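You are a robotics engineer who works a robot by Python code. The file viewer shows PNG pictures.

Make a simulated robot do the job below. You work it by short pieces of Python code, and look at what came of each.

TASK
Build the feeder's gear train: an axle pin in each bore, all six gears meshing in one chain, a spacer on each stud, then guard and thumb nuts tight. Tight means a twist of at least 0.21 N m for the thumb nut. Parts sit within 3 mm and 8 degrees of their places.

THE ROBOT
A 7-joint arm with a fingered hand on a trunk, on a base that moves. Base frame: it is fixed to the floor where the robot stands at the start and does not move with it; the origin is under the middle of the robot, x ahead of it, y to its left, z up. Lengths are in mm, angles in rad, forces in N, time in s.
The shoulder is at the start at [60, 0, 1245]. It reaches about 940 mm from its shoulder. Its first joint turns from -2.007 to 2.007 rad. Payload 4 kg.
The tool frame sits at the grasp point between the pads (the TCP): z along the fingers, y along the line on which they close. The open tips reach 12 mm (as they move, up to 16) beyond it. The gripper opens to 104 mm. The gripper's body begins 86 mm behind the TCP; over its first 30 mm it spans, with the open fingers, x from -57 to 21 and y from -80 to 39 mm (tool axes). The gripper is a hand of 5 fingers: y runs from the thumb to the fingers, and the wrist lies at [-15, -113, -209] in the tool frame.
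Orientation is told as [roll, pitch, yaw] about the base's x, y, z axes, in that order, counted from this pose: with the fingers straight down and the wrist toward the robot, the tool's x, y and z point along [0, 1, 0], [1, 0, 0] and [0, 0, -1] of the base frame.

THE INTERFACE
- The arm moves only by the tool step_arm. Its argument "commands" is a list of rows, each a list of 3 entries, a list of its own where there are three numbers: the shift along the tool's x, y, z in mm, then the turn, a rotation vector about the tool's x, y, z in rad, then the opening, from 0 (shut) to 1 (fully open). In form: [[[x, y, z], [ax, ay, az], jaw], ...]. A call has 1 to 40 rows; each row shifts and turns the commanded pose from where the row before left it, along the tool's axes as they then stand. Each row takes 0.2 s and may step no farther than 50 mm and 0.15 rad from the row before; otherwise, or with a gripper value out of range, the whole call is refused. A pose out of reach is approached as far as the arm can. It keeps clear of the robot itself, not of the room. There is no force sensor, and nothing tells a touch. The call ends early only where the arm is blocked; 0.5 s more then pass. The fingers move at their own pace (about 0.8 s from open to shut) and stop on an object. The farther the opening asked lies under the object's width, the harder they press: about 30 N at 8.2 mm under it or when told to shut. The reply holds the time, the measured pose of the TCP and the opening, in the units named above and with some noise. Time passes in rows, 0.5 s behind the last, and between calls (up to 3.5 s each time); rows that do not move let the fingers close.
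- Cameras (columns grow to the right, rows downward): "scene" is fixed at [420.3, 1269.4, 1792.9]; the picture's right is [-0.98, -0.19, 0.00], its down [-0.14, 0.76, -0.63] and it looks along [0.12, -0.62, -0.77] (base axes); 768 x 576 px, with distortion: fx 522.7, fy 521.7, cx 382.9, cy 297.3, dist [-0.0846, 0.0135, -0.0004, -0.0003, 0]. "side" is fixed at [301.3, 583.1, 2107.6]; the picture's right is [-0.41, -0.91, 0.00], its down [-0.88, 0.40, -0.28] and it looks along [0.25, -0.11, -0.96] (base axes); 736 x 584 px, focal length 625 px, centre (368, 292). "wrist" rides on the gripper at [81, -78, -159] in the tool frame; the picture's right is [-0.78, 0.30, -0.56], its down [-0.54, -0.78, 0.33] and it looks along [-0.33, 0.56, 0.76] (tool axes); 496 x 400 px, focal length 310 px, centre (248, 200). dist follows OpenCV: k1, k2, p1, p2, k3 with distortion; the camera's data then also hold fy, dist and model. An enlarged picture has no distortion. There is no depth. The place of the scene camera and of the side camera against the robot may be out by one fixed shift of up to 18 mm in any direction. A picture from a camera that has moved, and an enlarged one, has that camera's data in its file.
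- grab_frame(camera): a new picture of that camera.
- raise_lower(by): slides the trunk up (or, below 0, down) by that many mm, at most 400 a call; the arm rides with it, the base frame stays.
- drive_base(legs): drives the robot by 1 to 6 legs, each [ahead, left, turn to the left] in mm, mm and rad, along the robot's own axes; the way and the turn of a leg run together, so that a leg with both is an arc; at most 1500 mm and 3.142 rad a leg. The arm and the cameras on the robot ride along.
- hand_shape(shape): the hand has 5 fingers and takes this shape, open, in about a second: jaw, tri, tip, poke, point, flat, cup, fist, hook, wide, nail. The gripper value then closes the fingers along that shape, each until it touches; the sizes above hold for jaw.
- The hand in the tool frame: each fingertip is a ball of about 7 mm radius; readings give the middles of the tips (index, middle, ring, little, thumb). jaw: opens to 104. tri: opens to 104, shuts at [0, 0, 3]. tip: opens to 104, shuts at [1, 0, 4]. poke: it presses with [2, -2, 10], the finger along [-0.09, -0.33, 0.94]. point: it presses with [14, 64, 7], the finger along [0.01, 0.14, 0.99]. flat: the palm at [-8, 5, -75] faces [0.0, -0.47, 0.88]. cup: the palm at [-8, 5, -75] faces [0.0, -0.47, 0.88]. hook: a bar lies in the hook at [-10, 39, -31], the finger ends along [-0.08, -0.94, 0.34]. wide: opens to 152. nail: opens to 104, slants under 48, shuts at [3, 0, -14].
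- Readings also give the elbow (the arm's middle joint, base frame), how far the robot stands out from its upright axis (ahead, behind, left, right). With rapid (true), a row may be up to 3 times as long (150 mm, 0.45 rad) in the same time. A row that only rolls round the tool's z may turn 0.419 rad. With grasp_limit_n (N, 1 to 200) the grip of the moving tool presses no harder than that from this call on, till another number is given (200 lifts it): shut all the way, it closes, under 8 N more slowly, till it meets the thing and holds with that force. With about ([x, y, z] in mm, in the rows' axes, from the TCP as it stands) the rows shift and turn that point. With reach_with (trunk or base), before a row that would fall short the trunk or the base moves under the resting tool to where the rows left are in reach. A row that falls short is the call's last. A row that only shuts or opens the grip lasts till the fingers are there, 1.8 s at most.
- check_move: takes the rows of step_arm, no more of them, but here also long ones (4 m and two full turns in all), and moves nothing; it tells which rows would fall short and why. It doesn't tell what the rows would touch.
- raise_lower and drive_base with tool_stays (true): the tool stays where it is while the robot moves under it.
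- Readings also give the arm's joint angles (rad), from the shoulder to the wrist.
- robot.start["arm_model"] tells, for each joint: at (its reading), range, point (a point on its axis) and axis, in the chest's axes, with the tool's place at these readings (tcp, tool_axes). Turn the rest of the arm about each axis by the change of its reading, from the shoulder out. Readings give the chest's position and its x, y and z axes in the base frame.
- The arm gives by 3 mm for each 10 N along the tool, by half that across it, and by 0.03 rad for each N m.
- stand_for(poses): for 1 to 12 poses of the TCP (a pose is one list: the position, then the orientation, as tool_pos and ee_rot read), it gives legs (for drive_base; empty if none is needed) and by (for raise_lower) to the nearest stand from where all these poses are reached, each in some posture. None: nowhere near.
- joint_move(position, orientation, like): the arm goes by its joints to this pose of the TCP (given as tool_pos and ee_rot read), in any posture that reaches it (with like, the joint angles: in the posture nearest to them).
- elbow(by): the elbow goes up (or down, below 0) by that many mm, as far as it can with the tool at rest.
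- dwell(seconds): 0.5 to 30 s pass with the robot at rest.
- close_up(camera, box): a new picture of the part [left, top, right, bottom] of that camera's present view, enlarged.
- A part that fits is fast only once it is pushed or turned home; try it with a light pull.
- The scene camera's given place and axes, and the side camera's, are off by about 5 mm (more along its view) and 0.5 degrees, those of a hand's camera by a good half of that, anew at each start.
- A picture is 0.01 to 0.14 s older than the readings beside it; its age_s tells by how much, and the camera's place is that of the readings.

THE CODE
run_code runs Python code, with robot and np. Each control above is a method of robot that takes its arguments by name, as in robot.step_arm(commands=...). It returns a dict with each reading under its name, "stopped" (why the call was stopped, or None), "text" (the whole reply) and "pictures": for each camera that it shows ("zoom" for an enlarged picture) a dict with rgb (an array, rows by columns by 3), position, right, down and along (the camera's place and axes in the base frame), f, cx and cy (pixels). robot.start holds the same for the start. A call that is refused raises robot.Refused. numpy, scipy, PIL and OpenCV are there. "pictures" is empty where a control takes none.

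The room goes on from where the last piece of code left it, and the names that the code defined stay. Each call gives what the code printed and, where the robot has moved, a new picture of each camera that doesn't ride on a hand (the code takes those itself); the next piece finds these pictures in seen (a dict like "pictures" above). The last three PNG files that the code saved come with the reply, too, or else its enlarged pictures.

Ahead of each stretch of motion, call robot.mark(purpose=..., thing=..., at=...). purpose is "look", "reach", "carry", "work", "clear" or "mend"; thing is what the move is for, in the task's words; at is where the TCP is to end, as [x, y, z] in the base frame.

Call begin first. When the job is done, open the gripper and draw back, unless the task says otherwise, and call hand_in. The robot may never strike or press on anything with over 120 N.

Request:
begin()

```text
The code runs in /workdir/runs/start0.
clock: 0.0
tool_pos: [216.2, 340.0, 1154.4]
ee_rot: [-0.002, 0.0, -0.001]
gripper_width: 103.4
shape: jaw
fingertips: [[5.9, 58.4, 2.5], [-10.9, 59.1, 3.5], [-27.9, 59.3, -0.1], [-42.5, 56.9, -19.0], [-0.5, -58.8, 2.2]]
joint angles: [-1.246, 0.169, 0.208, 2.103, -0.85, 0.983, 1.981]
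elbow: [77.7, 56.5, 1587.4]
trunk travel left (down, up): [-825.0, 165.0]
robot x, y, heading: [1.3, 0.6, -0.002]
stands out: [293.0, 276.0, 380.0, 276.0]
chest position: [-0.3, 1.7, 1246.7]
chest axes: [[1.0, 0.0, -0.0002], [0.0, 1.0, -0.0015], [0.0002, 0.0015, 1.0]]
at 0 s; pictures: scene, side
```

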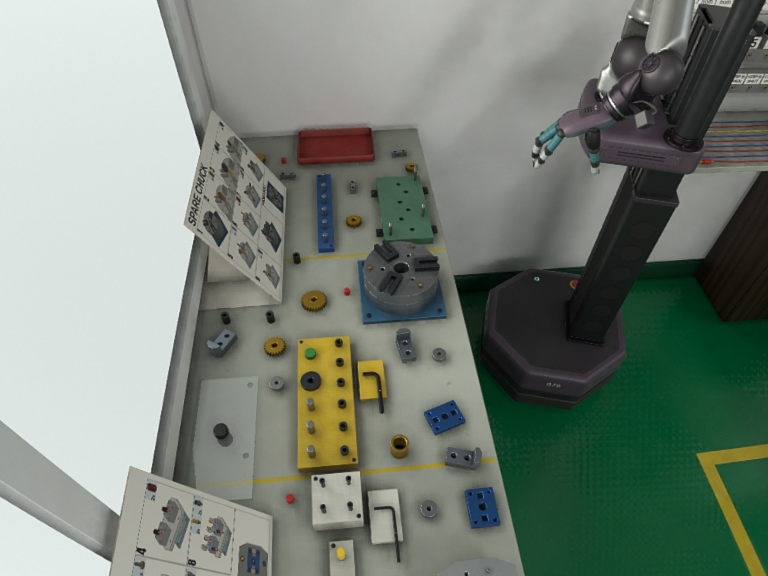

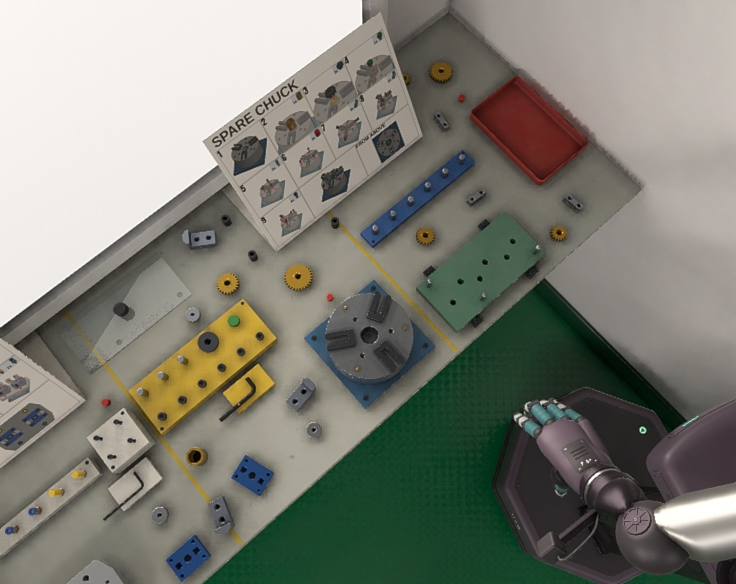

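```python
from PIL import Image
import cv2, json
print({k:v for k,v in robot.start.items() if k not in('pictures','text')})
for k,p in robot.start['pictures'].items():
    print(k,{a:b for a,b in p.items() if a!='rgb'})
def cu(cam,box,name):
    r=robot.close_up(camera=cam,box=box)
    p=r['pictures']['zoom']
    Image.fromarray(p['rgb']).save(name+'.png')
    print(name,p['rgb'].shape,{a:b for a,b in p.items() if a!='rgb'})
    return p
z1=cu('side',[400,190,600,350],'z1')
z2=cu('side',[380,30,600,250],'z2')
z3=cu('scene',[240,110,460,275],'z3')
```

```text
{'stopped': None, 'clock': 0.0, 'tool_pos': [216.2, 340.0, 1154.4], 'ee_rot': [-0.002, 0.0, -0.001], 'gripper_width': 103.4, 'shape': 'jaw', 'fingertips': [[5.9, 58.4, 2.5], [-10.9, 59.1, 3.5], [-27.9, 59.3, -0.1], [-42.5, 56.9, -19.0], [-0.5, -58.8, 2.2]], 'joint angles': [-1.246, 0.169, 0.208, 2.103, -0.85, 0.983, 1.981], 'elbow': [77.7, 56.5, 1587.4], 'trunk travel left (down, up)': [-825.0, 165.0], 'robot x, y, heading': [1.3, 0.6, -0.002], 'stands out': [293.0, 276.0, 380.0, 276.0], 'chest position': [-0.3, 1.7, 1246.7], 'chest axes': [[1.0, 0.0, -0.0002], [0.0, 1.0, -0.0015], [0.0002, 0.0015, 1.0]], 'arm_model': {'at': [-1.24686, 0.16982, 0.20769, 2.1033, -0.84945, 0.98192, 1.98095], 'range': [[-1.95477, 1.95477], [-0.31416, 2.70526], [-2.56563, 2.56563], [0.03491, 2.6529], [-2.86234, 2.86234], [-2.00713, 2.00713], [-3.00197, 3.00197]], 'point': [[59.7, -1.8, -99.9], [59.7, -1.9, 0.1], [65.3, 14.8, 103.6], [78.5, 53.6, 345.2], [86.2, 139.2, 273.3], [102.6, 321.0, 120.6], [144.7, 321.1, 64.6]], 'axis': [[0.0002, 0.0015, -1.0], [-0.948, 0.3183, 0.0003], [0.0536, 0.1587, 0.9859], [-0.9923, 0.1187, 0.0348], [0.0688, 0.7638, -0.6417], [-0.7325, -0.398, -0.5523], [0.6015, 0.0017, -0.7989]], 'slides': [False, False,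 False, False, False, False, False], 'tcp': [215.9, 336.4, -88.7], 'tool_axes': [[-0.0004, 1.0, 0.0018], [1.0, 0.0004, -0.0004], [-0.0004, 0.0018, -1.0]]}}
scene {'position': array([ 420.3, 1269.4, 1792.9]), 'right': array([-0.9823, -0.1871,  0.    ]), 'down': array([-0.1445,  0.759 , -0.6349]), 'along': array([ 0.1188, -0.6237, -0.7726]), 'f': 522.7, 'cx': 382.9, 'cy': 297.3, 'fy': 521.7, 'dist': array([-0.0846,  0.0135, -0.0004, -0.0003,  0.    ]), 'model': 'radial', 'age_s': 0.048}
wrist {'position': array([ 138.9,  421.5, 1313.2]), 'right': array([ 0.2971, -0.7741,  0.559 ]), 'down': array([-0.7776, -0.536 , -0.3288]), 'along': array([ 0.5542, -0.337 , -0.7612]), 'f': 309.6, 'cx': 248.0, 'cy': 200.0, 'age_s': 0.026}
side {'position': array([ 301.3,  583.1, 2107.6]), 'right': array([-0.4133, -0.9106,  0.    ]), 'down': array([-0.8752,  0.3973, -0.2759]), 'along': array([ 0.2512, -0.114 , -0.9612]), 'f': 624.6, 'cx': 368.0, 'cy': 292.0, 'age_s': 0.029}
z1 (584, 736, 3) {'position': array([ 301.3,  583.1, 2107.6]), 'right': array([-0.4133, -0.9106,  0.    ]), 'down': array([-0.8752,  0.3973, -0.2759]), 'along': array([ 0.2512, -0.114 , -0.9612]), 'f': 2279.6, 'cx': -113.8, 'cy': 372.3, 'age_s': 0.029}
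z2 (584, 736, 3) {'position': array([ 301.3,  583.1, 2107.6]), 'right': array([-0.4133, -0.9106,  0.    ]), 'down': array([-0.8752,  0.3973, -0.2759]), 'along': array([ 0.2512, -0.114 , -0.9612]), 'f': 1657.9, 'cx': 44.1, 'cy': 695.5, 'age_s': 0.029}
z3 (576, 768, 3) {'position': array([ 420.3, 1269.4, 1792.9]), 'right': array([-0.9823, -0.1871,  0.    ]), 'down': array([-0.1445,  0.759 , -0.6349]), 'along': array([ 0.1188, -0.6237, -0.7726]), 'f': 1787.8, 'cx': 498.7, 'cy': 652.3, 'age_s': 0.048}
at 0 s; pictures: z1.png, z2.png, z3.png
```

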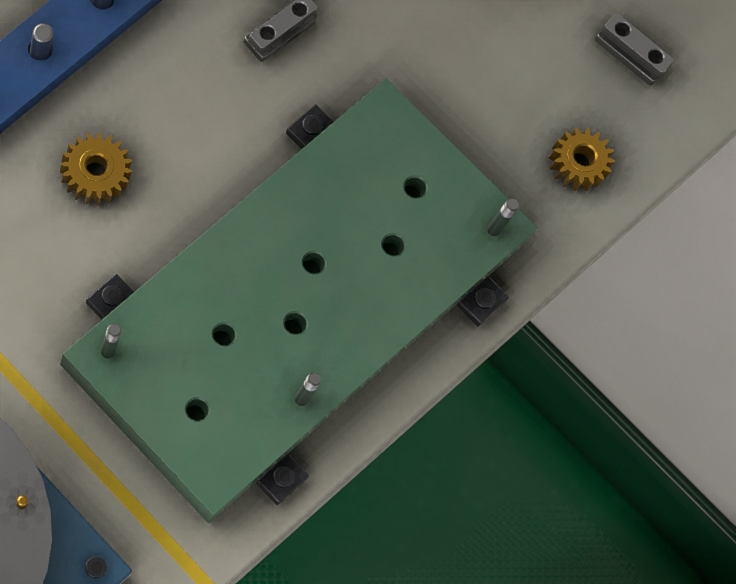

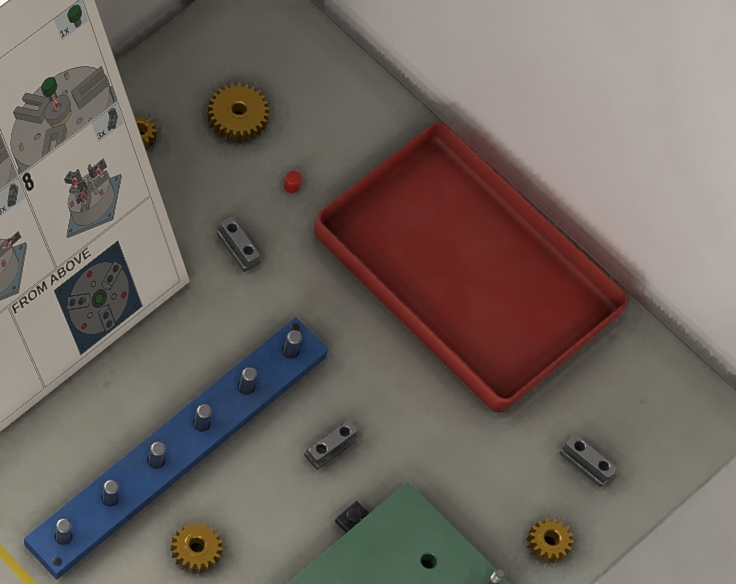

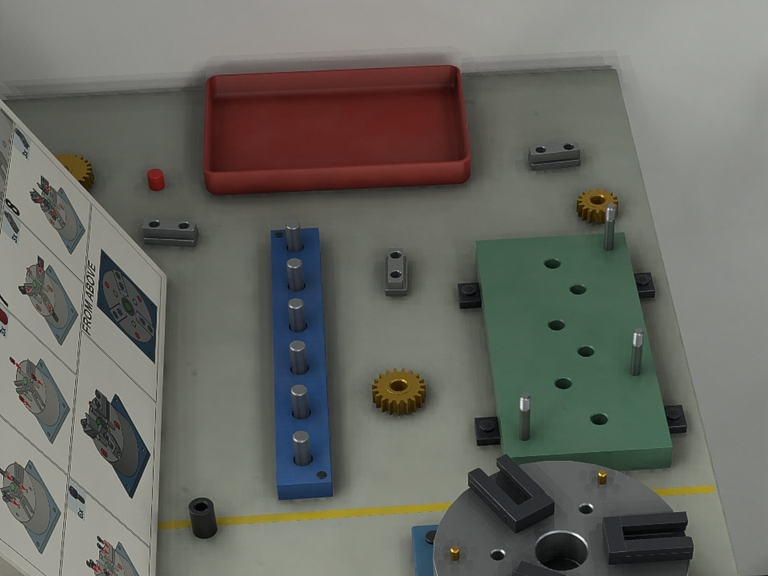

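```python
z4=cu('side',[160,190,360,350],'z4')
z5=cu('side',[40,230,240,390],'z5')
z6=cu('side',[120,380,360,570],'z6')
```

```text
z4 (584, 736, 3) {'position': array([ 301.3,  583.1, 2107.6]), 'right': array([-0.4133, -0.9106,  0.    ]), 'down': array([-0.8752,  0.3973, -0.2759]), 'along': array([ 0.2512, -0.114 , -0.9612]), 'f': 2279.6, 'cx': 762.2, 'cy': 372.3, 'age_s': 0.029}
z5 (584, 736, 3) {'position': array([ 301.3,  583.1, 2107.6]), 'right': array([-0.4133, -0.9106,  0.    ]), 'down': array([-0.8752,  0.3973, -0.2759]), 'along': array([ 0.2512, -0.114 , -0.9612]), 'f': 2279.6, 'cx': 1200.2, 'cy': 226.3, 'age_s': 0.029}
z6 (584, 736, 3) {'position': array([ 301.3,  583.1, 2107.6]), 'right': array([-0.4133, -0.9106,  0.    ]), 'down': array([-0.8752,  0.3973, -0.2759]), 'along': array([ 0.2512, -0.114 , -0.9612]), 'f': 1915.3, 'cx': 760.5, 'cy': -269.2, 'age_s': 0.029}
at 0 s; pictures: z4.png, z5.png, z6.png
```

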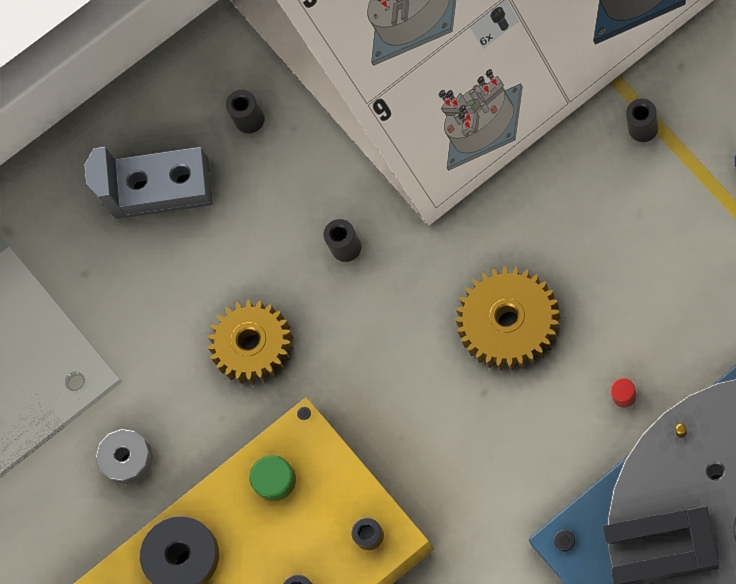

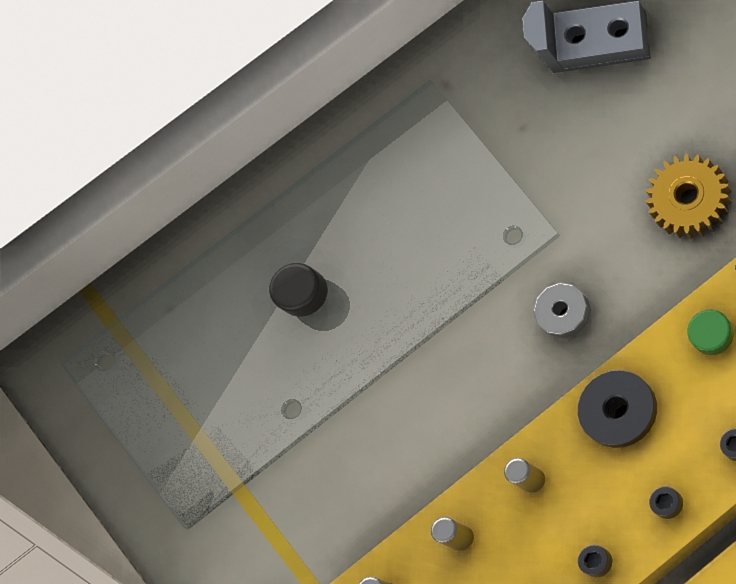

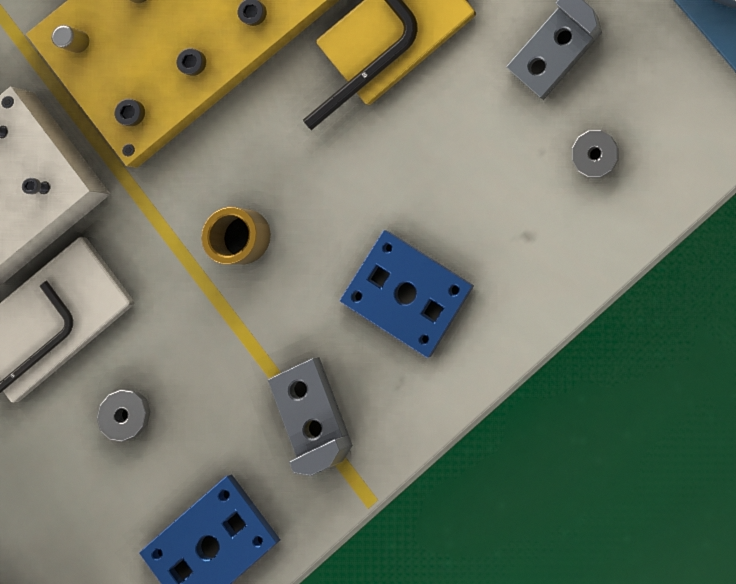

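```python
z7=cu('scene',[180,240,380,390],'z7')
z8=cu('scene',[170,350,380,510],'z8')
z9=cu('scene',[340,310,560,576],'z9')
```

```text
z7 (576, 768, 3) {'position': array([ 420.3, 1269.4, 1792.9]), 'right': array([-0.9823, -0.1871,  0.    ]), 'down': array([-0.1445,  0.759 , -0.6349]), 'along': array([ 0.1188, -0.6237, -0.7726]), 'f': 1973.1, 'cx': 778.2, 'cy': 219.6, 'age_s': 0.048}
z8 (576, 768, 3) {'position': array([ 420.3, 1269.4, 1792.9]), 'right': array([-0.9823, -0.1871,  0.    ]), 'down': array([-0.1445,  0.759 , -0.6349]), 'along': array([ 0.1188, -0.6237, -0.7726]), 'f': 1807.9, 'cx': 767.6, 'cy': -182.8, 'age_s': 0.048}
z9 (576, 768, 3) {'position': array([ 420.3, 1269.4, 1792.9]), 'right': array([-0.9823, -0.1871,  0.    ]), 'down': array([-0.1445,  0.759 , -0.6349]), 'along': array([ 0.1188, -0.6237, -0.7726]), 'f': 1088.6, 'cx': 238.6, 'cy': -26.5, 'age_s': 0.048}
at 0 s; pictures: z7.png, z8.png, z9.png
```

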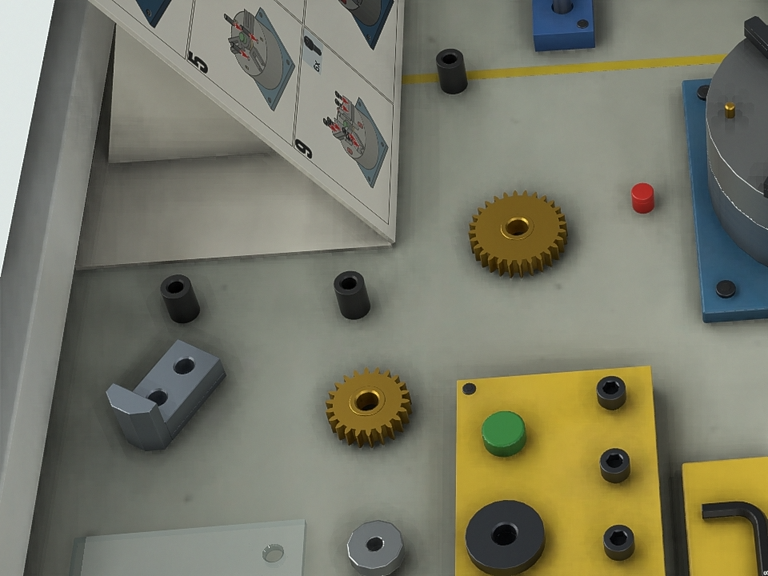

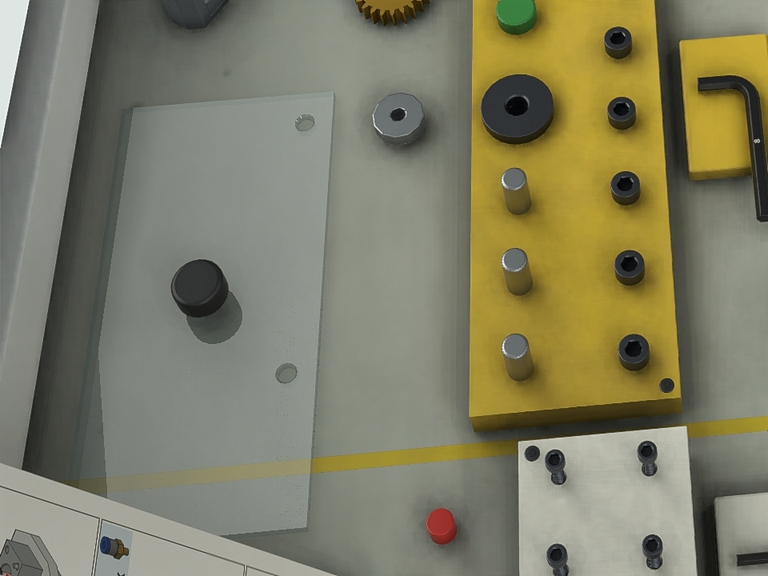

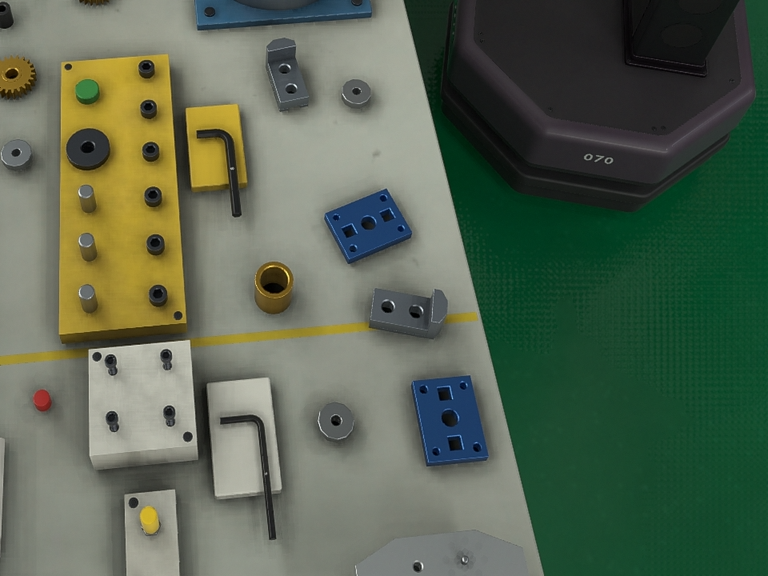

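```python
def ray(p,u,v):
    x=(u-p['cx'])/p['f']; y=(v-p['cy'])/p.get('fy',p['f'])
    if 'dist' in p:
        K=np.array([[p['f'],0,p['cx']],[0,p['fy'],p['cy']],[0,0,1]])
        x,y=cv2.undistortPoints(np.array([[[u,v]]],float),K,np.array(p['dist']))[0,0]
    d=np.array(p['along'])+x*np.array(p['right'])+y*np.array(p['down'])
    return np.array(p['position'],float),d/np.linalg.norm(d)
def tri(*obs):
    A=np.zeros((3,3));b=np.zeros(3);rs=[]
    for p,u,v in obs:
        o,d=ray(p,u,v);M=np.eye(3)-np.outer(d,d);A+=M;b+=M@o;rs.append((o,M))
    X=np.linalg.solve(A,b)
    return X,[np.linalg.norm(M@(X-o)) for o,M in rs]
def onz(p,u,v,z):
    o,d=ray(p,u,v);return o+d*(z-o[2])/d[2]
def proj(p,X):
    d=np.array(X,float)-p['position'];z=d@p['along']
    x=d@p['right']/z;y=d@p['down']/z
    if 'dist' in p:
        k1,k2,p1,p2,k3=p['dist'];r2=x*x+y*y;s=1+k1*r2+k2*r2*r2
        x,y=x*s+2*p1*x*y+p2*(r2+2*x*x),y*s+p1*(r2+2*y*y)+2*p2*x*y
    return np.array([p['cx']+p['f']*x,p['cy']+p.get('fy',p['f'])*y])
np.set_printoptions(precision=1,suppress=True,linewidth=150)
pts={
'b1':((z1,414.5,187),(z3,552,263.5)),
'b2':((z1,392.5,244.5),(z3,577.5,289.5)),
'b3':((z1,313.5,262.5),(z3,556,325)),
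'b4':((z1,294.5,323),(z3,585.5,351.5)),
'b5':((z1,223,334.5),(z3,562.5,383.5)),
'b6':((z1,196.5,409.5),(z3,598.5,419.5)),
's1top':((z1,512,204.5),(z3,610.5,207)),
's2top':((z1,313,379),(z3,638,332)),
's3top':((z1,113,330),(z3,524.5,397)),
'pin1':((z2,294,337),(z3,293,226)),
'pin6':((z2,63,524),(z3,301,436)),
'gA':((z1,582,154),(z3,597.5,200)),
'gB':((z1,95,164),(z3,398.5,385)),
'gC':((z4,507,315),(z7,517,227)),
'gD':((z4,247.5,338.5),(z7,367,401)),
'sp1':((z4,641.5,109),(z7,450,57)),
'sp2':((z4,338.5,233.5),(z7,349.5,281)),
'sp3':((z4,240,104),(z7,176,285)),
'n1':((z4,122,454.5),(z7,374.5,544)),
'n2':((z6,595,153.5),(z9,356.5,91.5)),
'n3':((z6,121,415),(z9,336,420.5)),
'knob':((z5,294,288),(z8,198,284)),
'gh1':((z5,513,235),(z8,304.5,122.5)),
'gh2':((z5,291,408.5),(z8,286,373)),
'redtop':((z2,293,177.5),(z3,155,173)),
'corner':((z1,387,79),(z3,476,240)),
'corner2':((z1,62,357),(z3,502,459)),
}
P={}
for k,o in pts.items():
    X,e=tri(*o);P[k]=X;print(k,X,np.array(e))
```

```text
b1 [598.3 111.9 868.8] [1.9 1.9]
b2 [572.7 139.7 868.1] [1.8 1.8]
b3 [582.1 186.1 868.3] [1.5 1.5]
b4 [554.3 212.6 868.1] [1.4 1.4]
b5 [565.3 252.8 868.6] [1. 1.]
b6 [532.3 286.  867.5] [1. 1.]
s1top [556.7  82.5 908.9] [2.1 2.1]
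s2top [513.2 230.3 909.1] [1.5 1.5]
s3top [583.6 317.7 910. ] [1.1 1.1]
pin1 [810.7 127.1 887.7] [2.2 2.2]
pin6 [739.7 367.2 890. ] [1.5 1.5]
gA [577.1  10.  860.7] [2.8 2.8]
gB [689.7 272.7 863.9] [1.3 1.3]
gC [718.  554.3 863.2] [0.1 0.1]
gD [766.1 694.4 864.8] [0.6 0.6]
sp1 [795.9 435.2 876.1] [1.2 1.2]
sp2 [798.2 623.5 878. ] [0.4 0.4]
sp3 [895.7 646.4 879.4] [0.7 0.7]
n1 [731.9 782.7 865.8] [1.3 1.3]
n2 [416.2 646.9 860.3] [0.5 0.5]
n3 [393.  973.3 861.3] [1.7 1.7]
knob [799.  910.8 881.6] [1.6 1.6]
gh1 [786.7 793.7 857.4] [1.4 1.4]
gh2 [743.2 940.5 857.4] [1.8 1.8]
redtop [955.1  51.8 866.7] [2. 2.]
corner [664.5  95.2 870.2] [1.6 1.6]
corner2 [593.5 341.4 867.4] [1.1 1.1]
at 0 s; pictures: none, as the robot has not moved
```

```python
S=robot.start['pictures']['side'];C=robot.start['pictures']['scene']
def cuat(cam,X,w=122,name=None):
    p={'side':S,'scene':C}[cam]
    u,v=proj(p,X);H,W=p['rgb'].shape[:2];h=w*H/W
    l=min(max(u-w/2,0),W-w);t=min(max(v-h/2,0),H-h)
    r=robot.close_up(camera=cam,box=[l,t,l+w,t+h]);q=r['pictures']['zoom']
    if name: Image.fromarray(q['rgb']).save(name+'.png')
    return q
def crop(q,X,half=70,sc=3):
    u,v=proj(q,X)
    M=np.array([[sc,0,-sc*(u-half)],[0,sc,-sc*(v-half)]],float)
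    im=cv2.warpAffine(q['rgb'],M,(int(2*half*sc),int(2*half*sc)),flags=cv2.INTER_CUBIC)
    p=dict(q);p['rgb']=im;p['f']=q['f']*sc;p['cx']=(q['cx']-(u-half))*sc;p['cy']=(q['cy']-(v-half))*sc
    if 'fy' in q:p['fy']=q['fy']*sc
    return p
def sheet(ps,cols,name):
    ims=[p['rgb'] if isinstance(p,dict) else p for p in ps]
    while len(ims)%cols: ims.append(np.zeros_like(ims[0]))
    Image.fromarray(np.vstack([np.hstack(ims[i:i+cols]) for i in range(0,len(ims),cols)])).save(name+'.png')
P['gE']=onz(z2,239,108,864);P['gF']=onz(z2,140,130,864)
print(P['gE'],P['gF'])
ZS={};ZC={}
for k in ['gA','gB','gC','gD','gE','gF','sp1','sp2','sp3','n1','n2','n3','knob','pin1','pin6','s1top','s2top','s3top','b1','b3','b6']:
    ZS[k]=cuat('side',P[k]);ZC[k]=cuat('scene',P[k],128)
G=['gA','gB','gC','gD','gE','gF']
sheet([crop(ZS[k],P[k],100,2) for k in G],3,'a')
sheet([crop(ZC[k],P[k],100,2) for k in G],3,'b')
sheet([crop(ZC[k],P[k]-[0,0,10],66,3) for k in ['sp2','n1','n2','pin6','s3top','knob']],3,'c')
```

```text
[1039.8   61.9  864. ] [1055.4  149.7  864. ]
at 0 s; pictures: a.png, b.png, c.png
```

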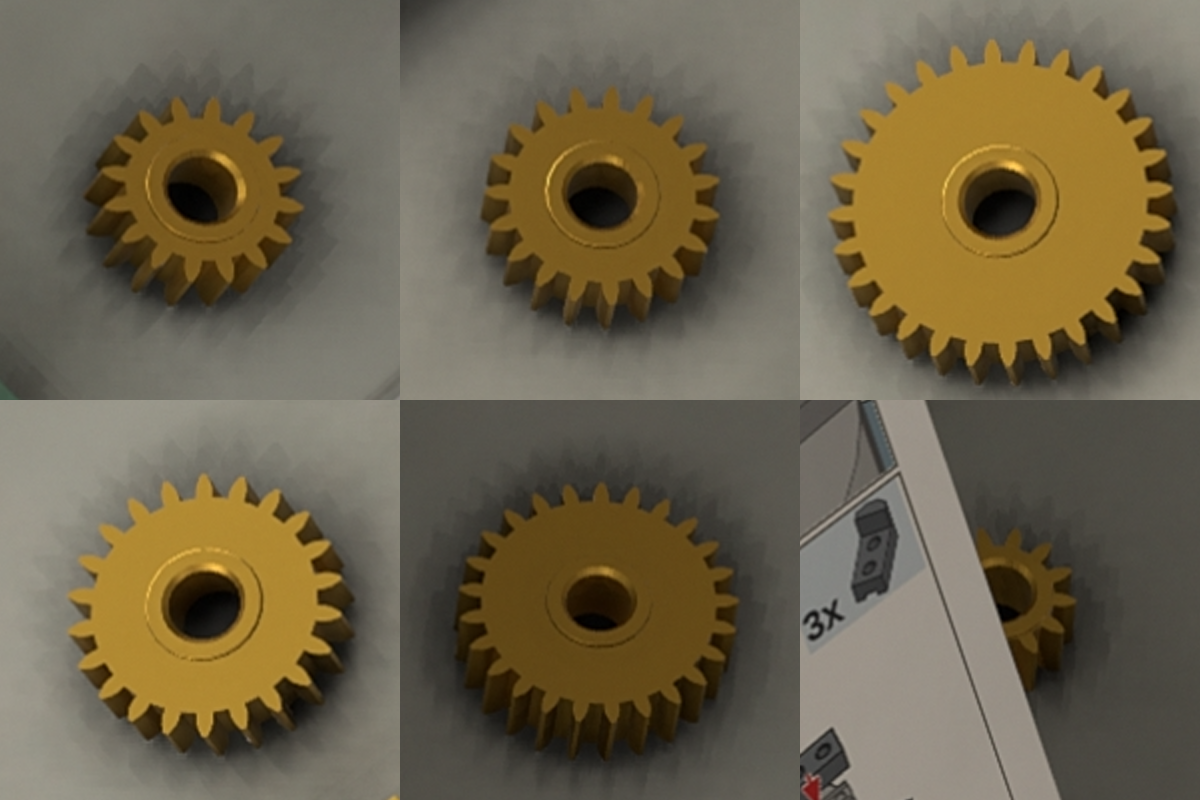

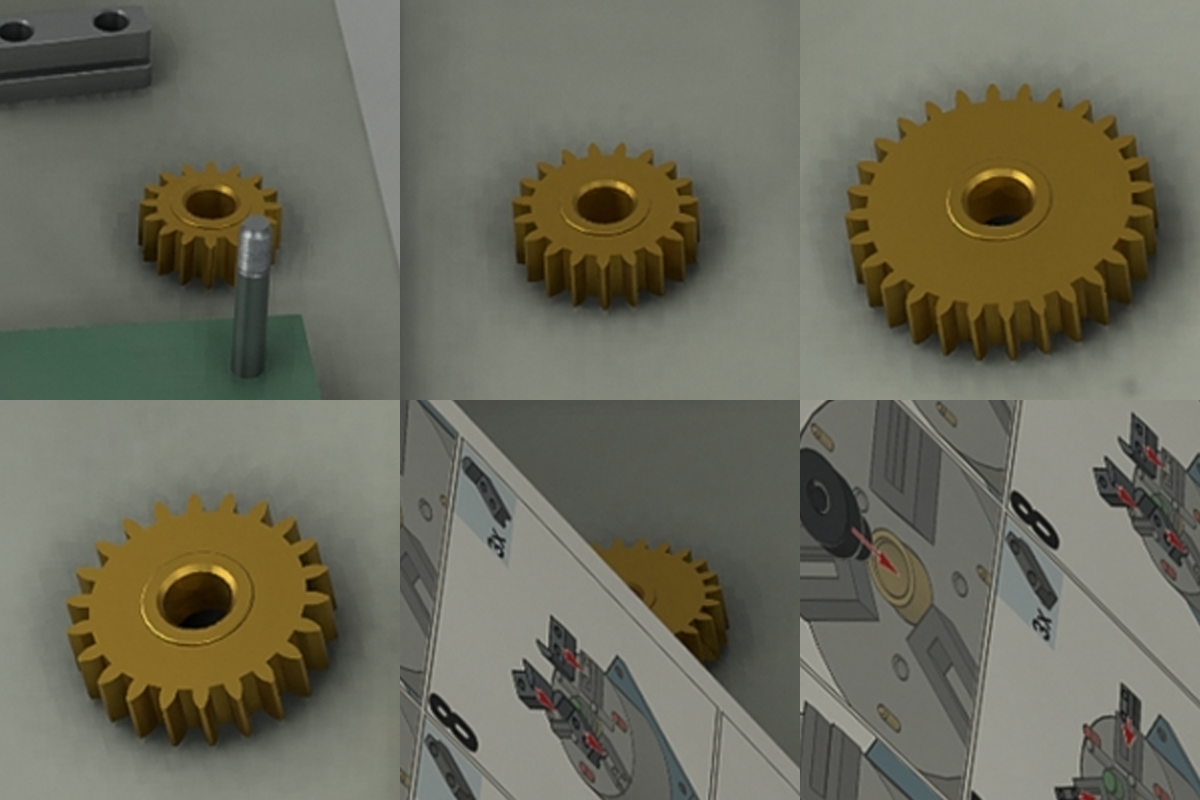

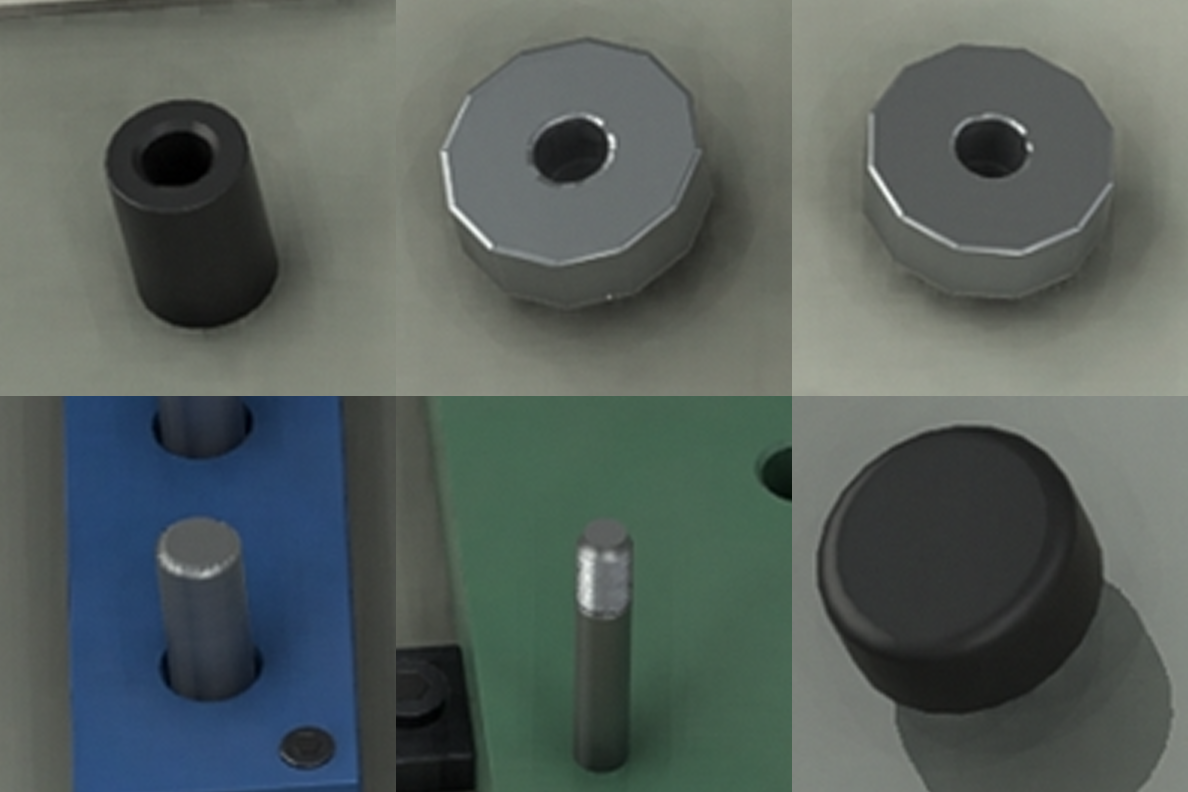

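```python
def ortho(q,X,half=35,res=0.175):
    # top view: picture up = +x, picture right = -y
    n=int(round(2*half/res))
    jj,ii=np.meshgrid(np.arange(n),np.arange(n))
    W=np.stack([X[0]+half-(ii+.5)*res,X[1]+half-(jj+.5)*res,np.full(ii.shape,X[2])],-1)
    d=W-q['position'];z=d@q['along']
    u=q['cx']+q['f']*(d@q['right'])/z-.5;v=q['cy']+q.get('fy',q['f'])*(d@q['down'])/z-.5
    return cv2.remap(q['rgb'],u.astype('f4'),v.astype('f4'),cv2.INTER_CUBIC)
def polar(q,X,r,n=720):
    a=np.arange(n)*2*np.pi/n
    W=np.stack([X[0]+r*np.cos(a),X[1]+r*np.sin(a),np.full(n,X[2])],-1)
    d=W-q['position'];z=d@q['along']
    u=q['cx']+q['f']*(d@q['right'])/z-.5;v=q['cy']+q.get('fy',q['f'])*(d@q['down'])/z-.5
    return cv2.remap(q['rgb'],u[None].astype('f4'),v[None].astype('f4'),cv2.INTER_LINEAR)[0].astype(float)
ims=[]
for k in G:
    X=onz(ZS[k],*proj(ZS[k],P[k]),864)
    im=ortho(ZS[k],X).copy()
    for r in (10,20,30): cv2.circle(im,(200,200),int(r/.175),(0,255,255),1)
    ims.append(im)
    best=[]
    for r in np.arange(12,32,.5):
        s=polar(ZS[k],X,r)[:,0];F=np.abs(np.fft.rfft(s-s.mean()))/360
        j=np.argmax(F[10:40])+10;best.append((round(F[j],1),j,r))
    print(k,sorted(best)[-3:])
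sheet(ims,3,'a')
B=[P['b%d'%i] for i in range(1,7)]
print([np.linalg.norm((B[i]-B[i+1])[:2]).round(1) for i in range(5)])
```

```text
gA [(np.float64(20.6), np.int64(15), np.float64(14.5)), (np.float64(22.3), np.int64(15), np.float64(15.5)), (np.float64(23.6), np.int64(15), np.float64(15.0))]
gB [(np.float64(22.9), np.int64(18), np.float64(17.5)), (np.float64(23.1), np.int64(18), np.float64(17.0)), (np.float64(23.3), np.int64(19), np.float64(18.5))]
gC [(np.float64(51.8), np.int64(28), np.float64(27.5)), (np.float64(53.3), np.int64(28), np.float64(27.0)), (np.float64(54.1), np.int64(28), np.float64(26.5))]
gD [(np.float64(39.4), np.int64(23), np.float64(22.5)), (np.float64(40.1), np.int64(23), np.float64(22.0)), (np.float64(40.3), np.int64(23), np.float64(21.5))]
gE [(np.float64(29.9), np.int64(25), np.float64(24.5)), (np.float64(30.8), np.int64(25), np.float64(24.0)), (np.float64(31.4), np.int64(25), np.float64(23.5))]
gF [(np.float64(12.0), np.int64(13), np.float64(13.0)), (np.float64(12.9), np.int64(12), np.float64(12.5)), (np.float64(16.2), np.int64(12), np.float64(12.0))]
[np.float64(37.9), np.float64(47.3), np.float64(38.4), np.float64(41.7), np.float64(46.8)]
at 0 s; pictures: a.png
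```

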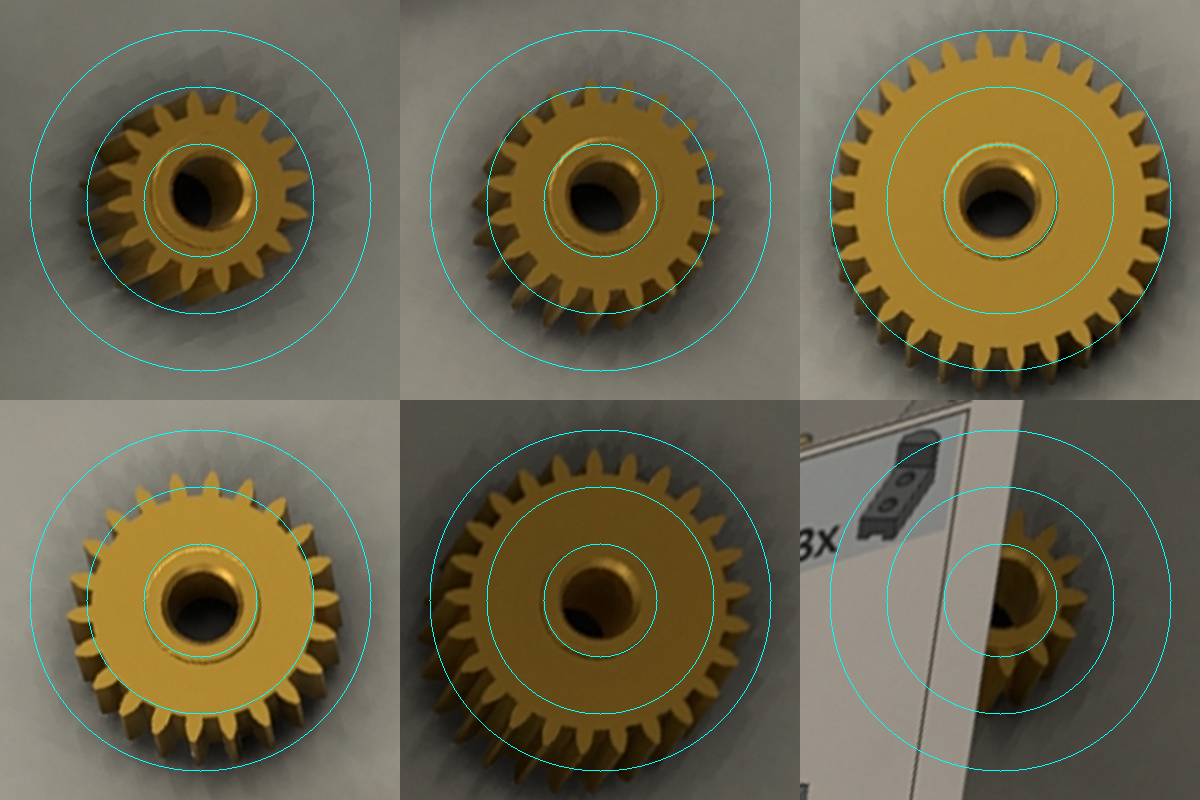

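```python
r=robot.grab_frame(camera='wrist');w0=r['pictures']['wrist']
Image.fromarray(cv2.resize(w0['rgb'],None,fx=2,fy=2,interpolation=cv2.INTER_CUBIC)).save('a.png')
for k,(a,b) in {'sign_topL':((203,140),(184,228)),'sign_topR':((382,13),(213,110)),'sign_botL':((279,250),(282,302)),'sign_botR':((424,137),(286,188)),'benchFR':((641,187),(416,128)),'chucktop':((369,334),(401,268))}.items():
    X,e=tri((S,*a),(C,*b));P[k]=X;print(k,X,np.array(e))
for uv in [(641,187),(455,352),(243,545),(450,12),(0,340),(215,195)]:print(uv,onz(S,*uv,850))
zz=cu('scene',[470,0,768,224],'b')
zz2=cu('side',[480,370,736,584],'c')
```

```text
sign_topL [ 939.5  616.2 1107.5] [2.7 2.7]
sign_topR [1047.7  213.9 1115. ] [2.6 2.6]
sign_botL [791.9 568.5 853.4] [0.2 0.2]
sign_botR [907.6 170.1 854.8] [0.9 0.9]
benchFR [ 597.3 -213.7  846.8] [3.9 3.9]
chucktop [531.3 476.1 924.4] [1.5 1.5]
(641, 187) [ 600.5 -212.6  850. ]
(455, 352) [440.8 325.  850. ]
(243, 545) [277.2 851.7 850. ]
(450, 12) [1186.2  -35.   850. ]
(0, 340) [ 848.5 1163.   850. ]
(215, 195) [970.1 648.  850. ]
b (576, 768, 3) {'position': array([ 420.3, 1269.4, 1792.9]), 'right': array([-1. , -0.2,  0. ]), 'down': array([-0.1,  0.8, -0.6]), 'along': array([ 0.1, -0.6, -0.8]), 'f': 1219.9, 'cx': -202.2, 'cy': 748.0, 'age_s': 0.048}
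c (584, 736, 3) {'position': array([ 301.3,  583.1, 2107.6]), 'right': array([-0.4, -0.9,  0. ]), 'down': array([-0.9,  0.4, -0.3]), 'along': array([ 0.3, -0.1, -1. ]), 'f': 1704.4, 'cx': -268.3, 'cy': -212.9, 'age_s': 0.029}
at 0 s; pictures: a.png, b.png, c.png
```

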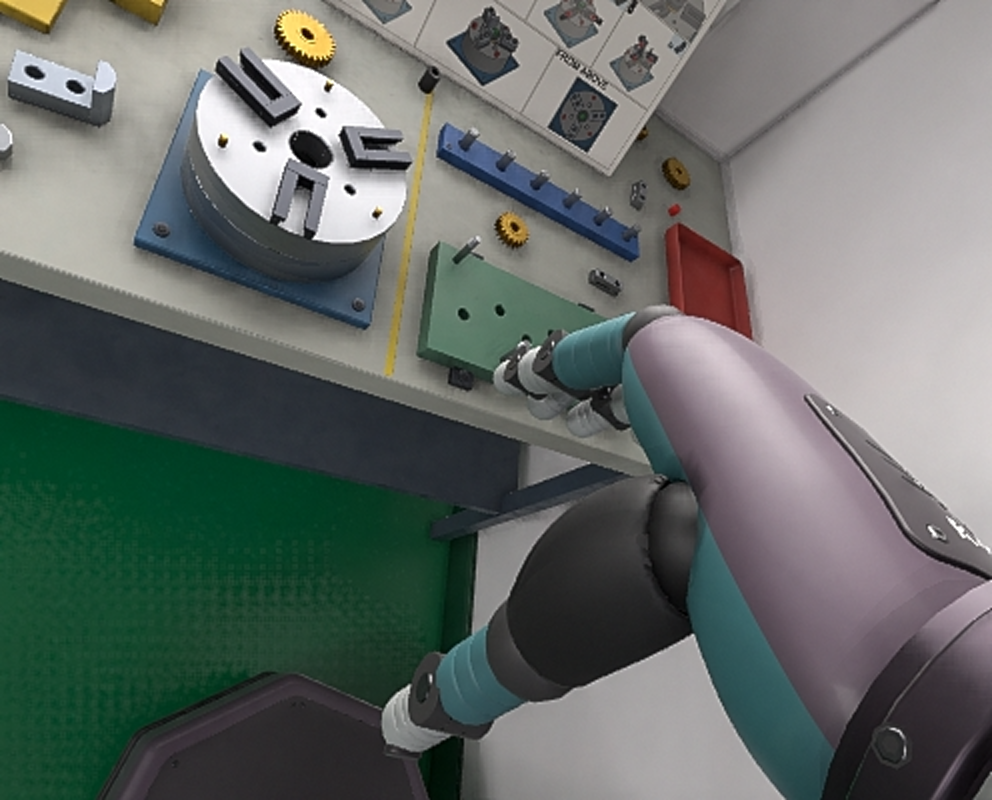

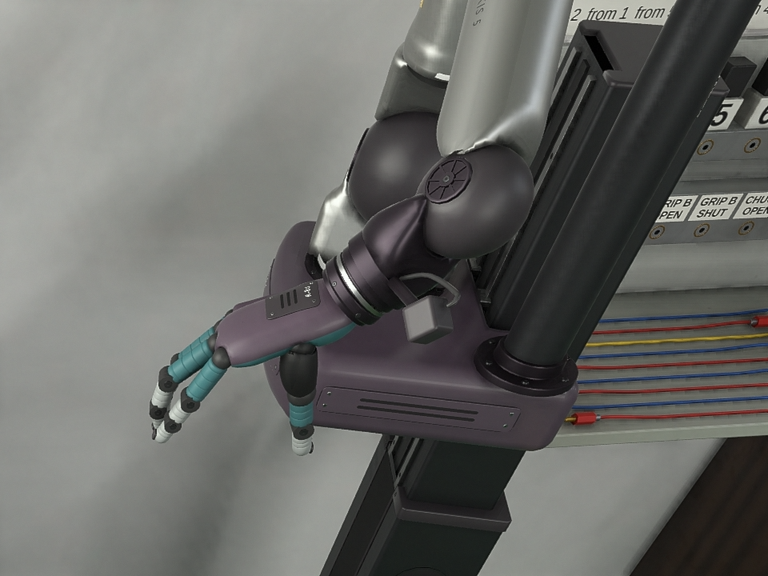

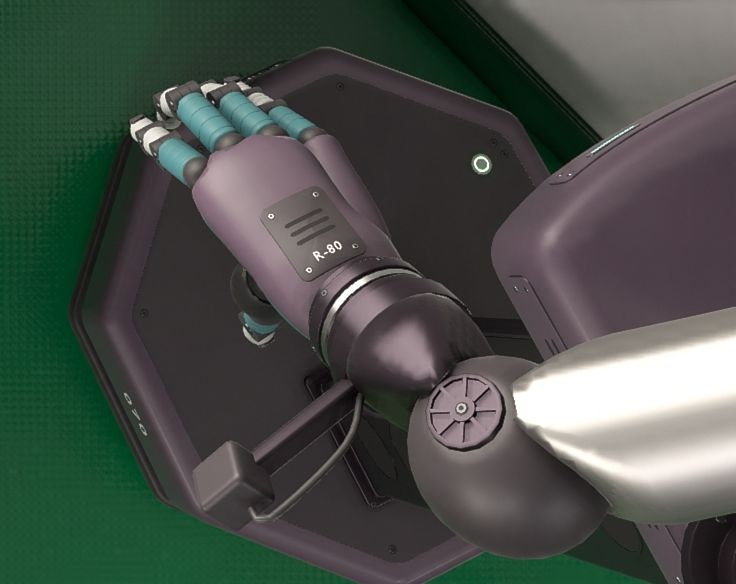

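```python
np.set_printoptions(precision=3,suppress=True,linewidth=160)
for i in range(4):
    r=robot.grab_frame(camera='wrist');print({k:v for k,v in r.items() if k not in('pictures',)}); print({a:b for a,b in r['pictures']['wrist'].items() if a!='rgb'})
for uv in [(0,200),(240,255),(220,268),(235,265)]:print(uv,onz(w0,*uv,0))
import time
```

```text
{'stopped': None, 'text': 'taken', 'taken': ''}
{'position': array([ 138.9,  421.5, 1313.2]), 'right': array([ 0.297, -0.774,  0.559]), 'down': array([-0.778, -0.536, -0.329]), 'along': array([ 0.554, -0.337, -0.761]), 'f': 309.6, 'cx': 248.0, 'cy': 200.0, 'age_s': 0.026}
{'stopped': None, 'text': 'taken', 'taken': ''}
{'position': array([ 138.9,  421.5, 1313.2]), 'right': array([ 0.297, -0.774,  0.559]), 'down': array([-0.778, -0.536, -0.329]), 'along': array([ 0.554, -0.337, -0.761]), 'f': 309.6, 'cx': 248.0, 'cy': 200.0, 'age_s': 0.026}
{'stopped': None, 'text': 'taken', 'taken': ''}
{'position': array([ 138.9,  421.5, 1313.2]), 'right': array([ 0.297, -0.774,  0.559]), 'down': array([-0.778, -0.536, -0.329]), 'along': array([ 0.554, -0.337, -0.761]), 'f': 309.6, 'cx': 248.0, 'cy': 200.0, 'age_s': 0.026}
{'stopped': None, 'text': 'taken', 'taken': ''}
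{'position': array([ 138.9,  421.5, 1313.2]), 'right': array([ 0.297, -0.774,  0.559]), 'down': array([-0.778, -0.536, -0.329]), 'along': array([ 0.554, -0.337, -0.761]), 'f': 309.6, 'cx': 248.0, 'cy': 200.0, 'age_s': 0.026}
(0, 200) [482.373 728.984   0.   ]
(240, 255) [ 781.89  -227.526    0.   ]
(220, 268) [ 668.564 -150.023    0.   ]
(235, 265) [ 721.076 -219.989    0.   ]
at 0 s; pictures: none, as the robot has not moved
```

```python
from scipy.spatial.transform import Rotation as Rot
from scipy.optimize import least_squares
AM=robot.start['arm_model']
R0=np.array([[0,1,0],[1,0,0],[0,0,-1.]]).T
def Rz(a): return Rot.from_rotvec([0,0,a]).as_matrix()
def Rof(rpy): return Rot.from_euler('xyz',rpy).as_matrix()@R0
def rpy_of(R): return Rot.from_matrix(R@R0.T).as_euler('xyz')
AX=[np.array(a)/np.linalg.norm(a) for a in AM['axis']];PT=[np.array(a) for a in AM['point']]
def fk(q,allp=False):
    R=np.eye(3);t=np.zeros(3);ps=[]
    for i in range(7):
        ps.append(R@PT[i]+t)
        Ri=Rot.from_rotvec(AX[i]*(q[i]-AM['at'][i])).as_matrix()
        t=t+R@(PT[i]-Ri@PT[i]);R=R@Ri
    p=R@np.array(AM['tcp'])+t;Rt=R@np.array(AM['tool_axes']).T
    return (p,Rt,ps) if allp else (p,Rt)
print(np.linalg.norm(PT[3]-PT[1]),np.linalg.norm(PT[5]-PT[3]),np.linalg.norm(np.array(AM['tcp'])-PT[5]))
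TH=np.radians(16.2);EU=np.array([np.cos(TH),np.sin(TH),0]);EV=np.array([-np.sin(TH),np.cos(TH),0])
def uv(X): return np.array([np.dot(X,EU),np.dot(X,EV),X[2]])
for k in P: print(k,uv(P[k]).round(0))
for nm,poses in {'plate+rack':[[598,112,890,0,0,TH],[532,286,890,0,0,TH],[810,127,880,0,0,TH],[740,367,880,0,0,TH]],
 'F':[[1055,150,857,0,0,TH+.3]],'EF+plate':[[1055,150,857,0,0,TH+.3],[1040,62,857,0,0,TH],[554,212,875,0,0,TH]]}.items():
    r=robot.stand_for(poses=poses);print(nm,r['text'])
```

```text
350.0395691918272 350.0410404509734 238.49641506739678
b1 [606. -60. 869.]
b2 [589. -26. 868.]
b3 [611.  16. 868.]
b4 [592.  50. 868.]
b5 [613.  85. 869.]
b6 [591. 126. 868.]
s1top [558. -76. 909.]
s2top [557.  78. 909.]
s3top [649. 142. 910.]
pin1 [ 814. -104.  888.]
pin6 [813. 146. 890.]
gA [ 557. -151.  861.]
gB [738.  69. 864.]
gC [844. 332. 863.]
gD [929. 453. 865.]
sp1 [886. 196. 876.]
sp2 [941. 376. 878.]
sp3 [1041.  371.  879.]
n1 [921. 547. 866.]
n2 [580. 505. 860.]
n3 [649. 825. 861.]
knob [1021.  652.  882.]
gh1 [977. 543. 857.]
gh2 [976. 696. 857.]
redtop [ 932. -217.  867.]
corner [665. -94. 870.]
corner2 [665. 162. 867.]
gE [1016. -231.  864.]
gF [1055. -151.  864.]
sign_topL [1074.  330. 1107.]
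sign_topR [1066.  -87. 1115.]
sign_botL [919. 325. 853.]
sign_botR [919. -90. 855.]
benchFR [ 514. -372.  847.]
chucktop [643. 309. 924.]
plate+rack legs: [[150.0, 0.0, 0.0]]
by: 0.0
F legs: [[375.0, 75.0, 0.0]]
by: 0.0
EF+plate legs: [[450.0, 300.0, 0.0], [0.0, 0.0, 0.262]]
by: 100.0
at 0 s; pictures: scene, side
```

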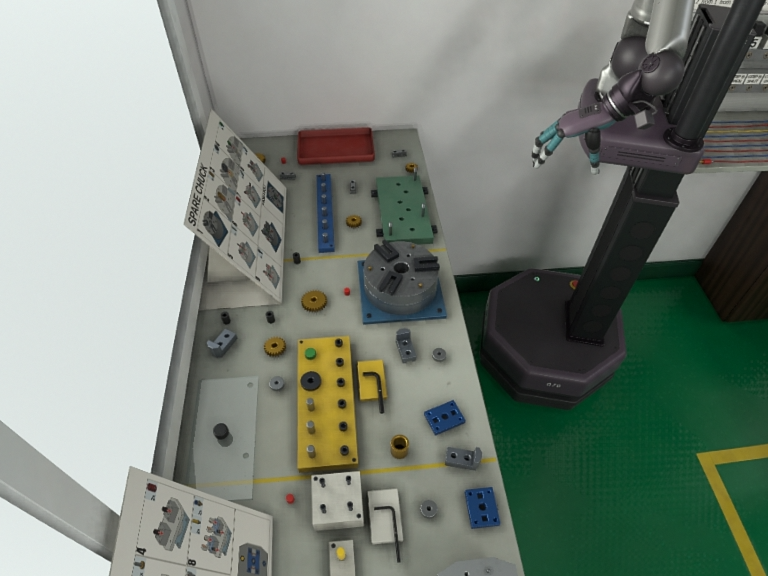

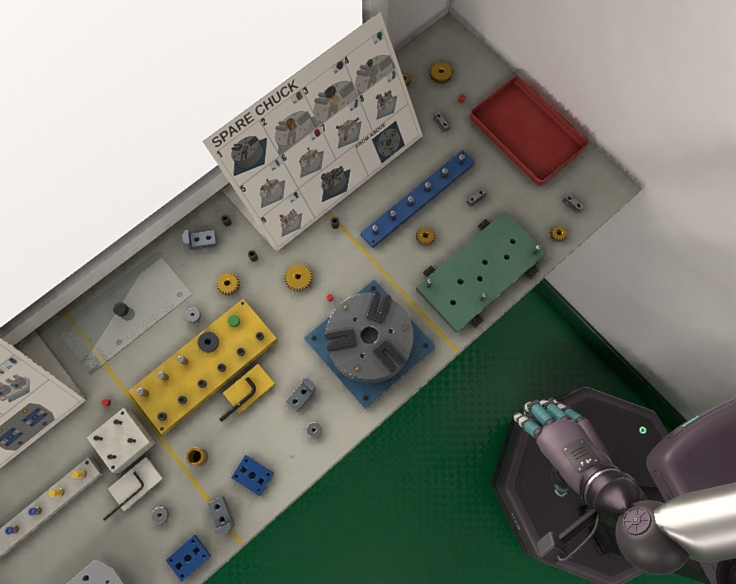

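```python
ims=[]
for cam,Z in (('side',ZS),('scene',ZC)):
    ims+= [ortho(Z['b3'],onz(Z['b3'],*proj(Z['b3'],P['b3']),868.3),15,0.075), ortho(Z['pin6'],P['pin6'],15,0.075), ortho(Z['s3top'],P['s3top'],15,0.075)]
for im in ims:
    for r in (4,6,8): cv2.circle(im,(200,200),int(r/.075),(0,255,255),1)
sheet(ims,3,'a')
Image.fromarray(ZS['b3']['rgb']).save('b.png');Image.fromarray(ZC['b3']['rgb']).save('c.png')
```

```text
at 0 s; pictures: a.png, b.png, c.png
```

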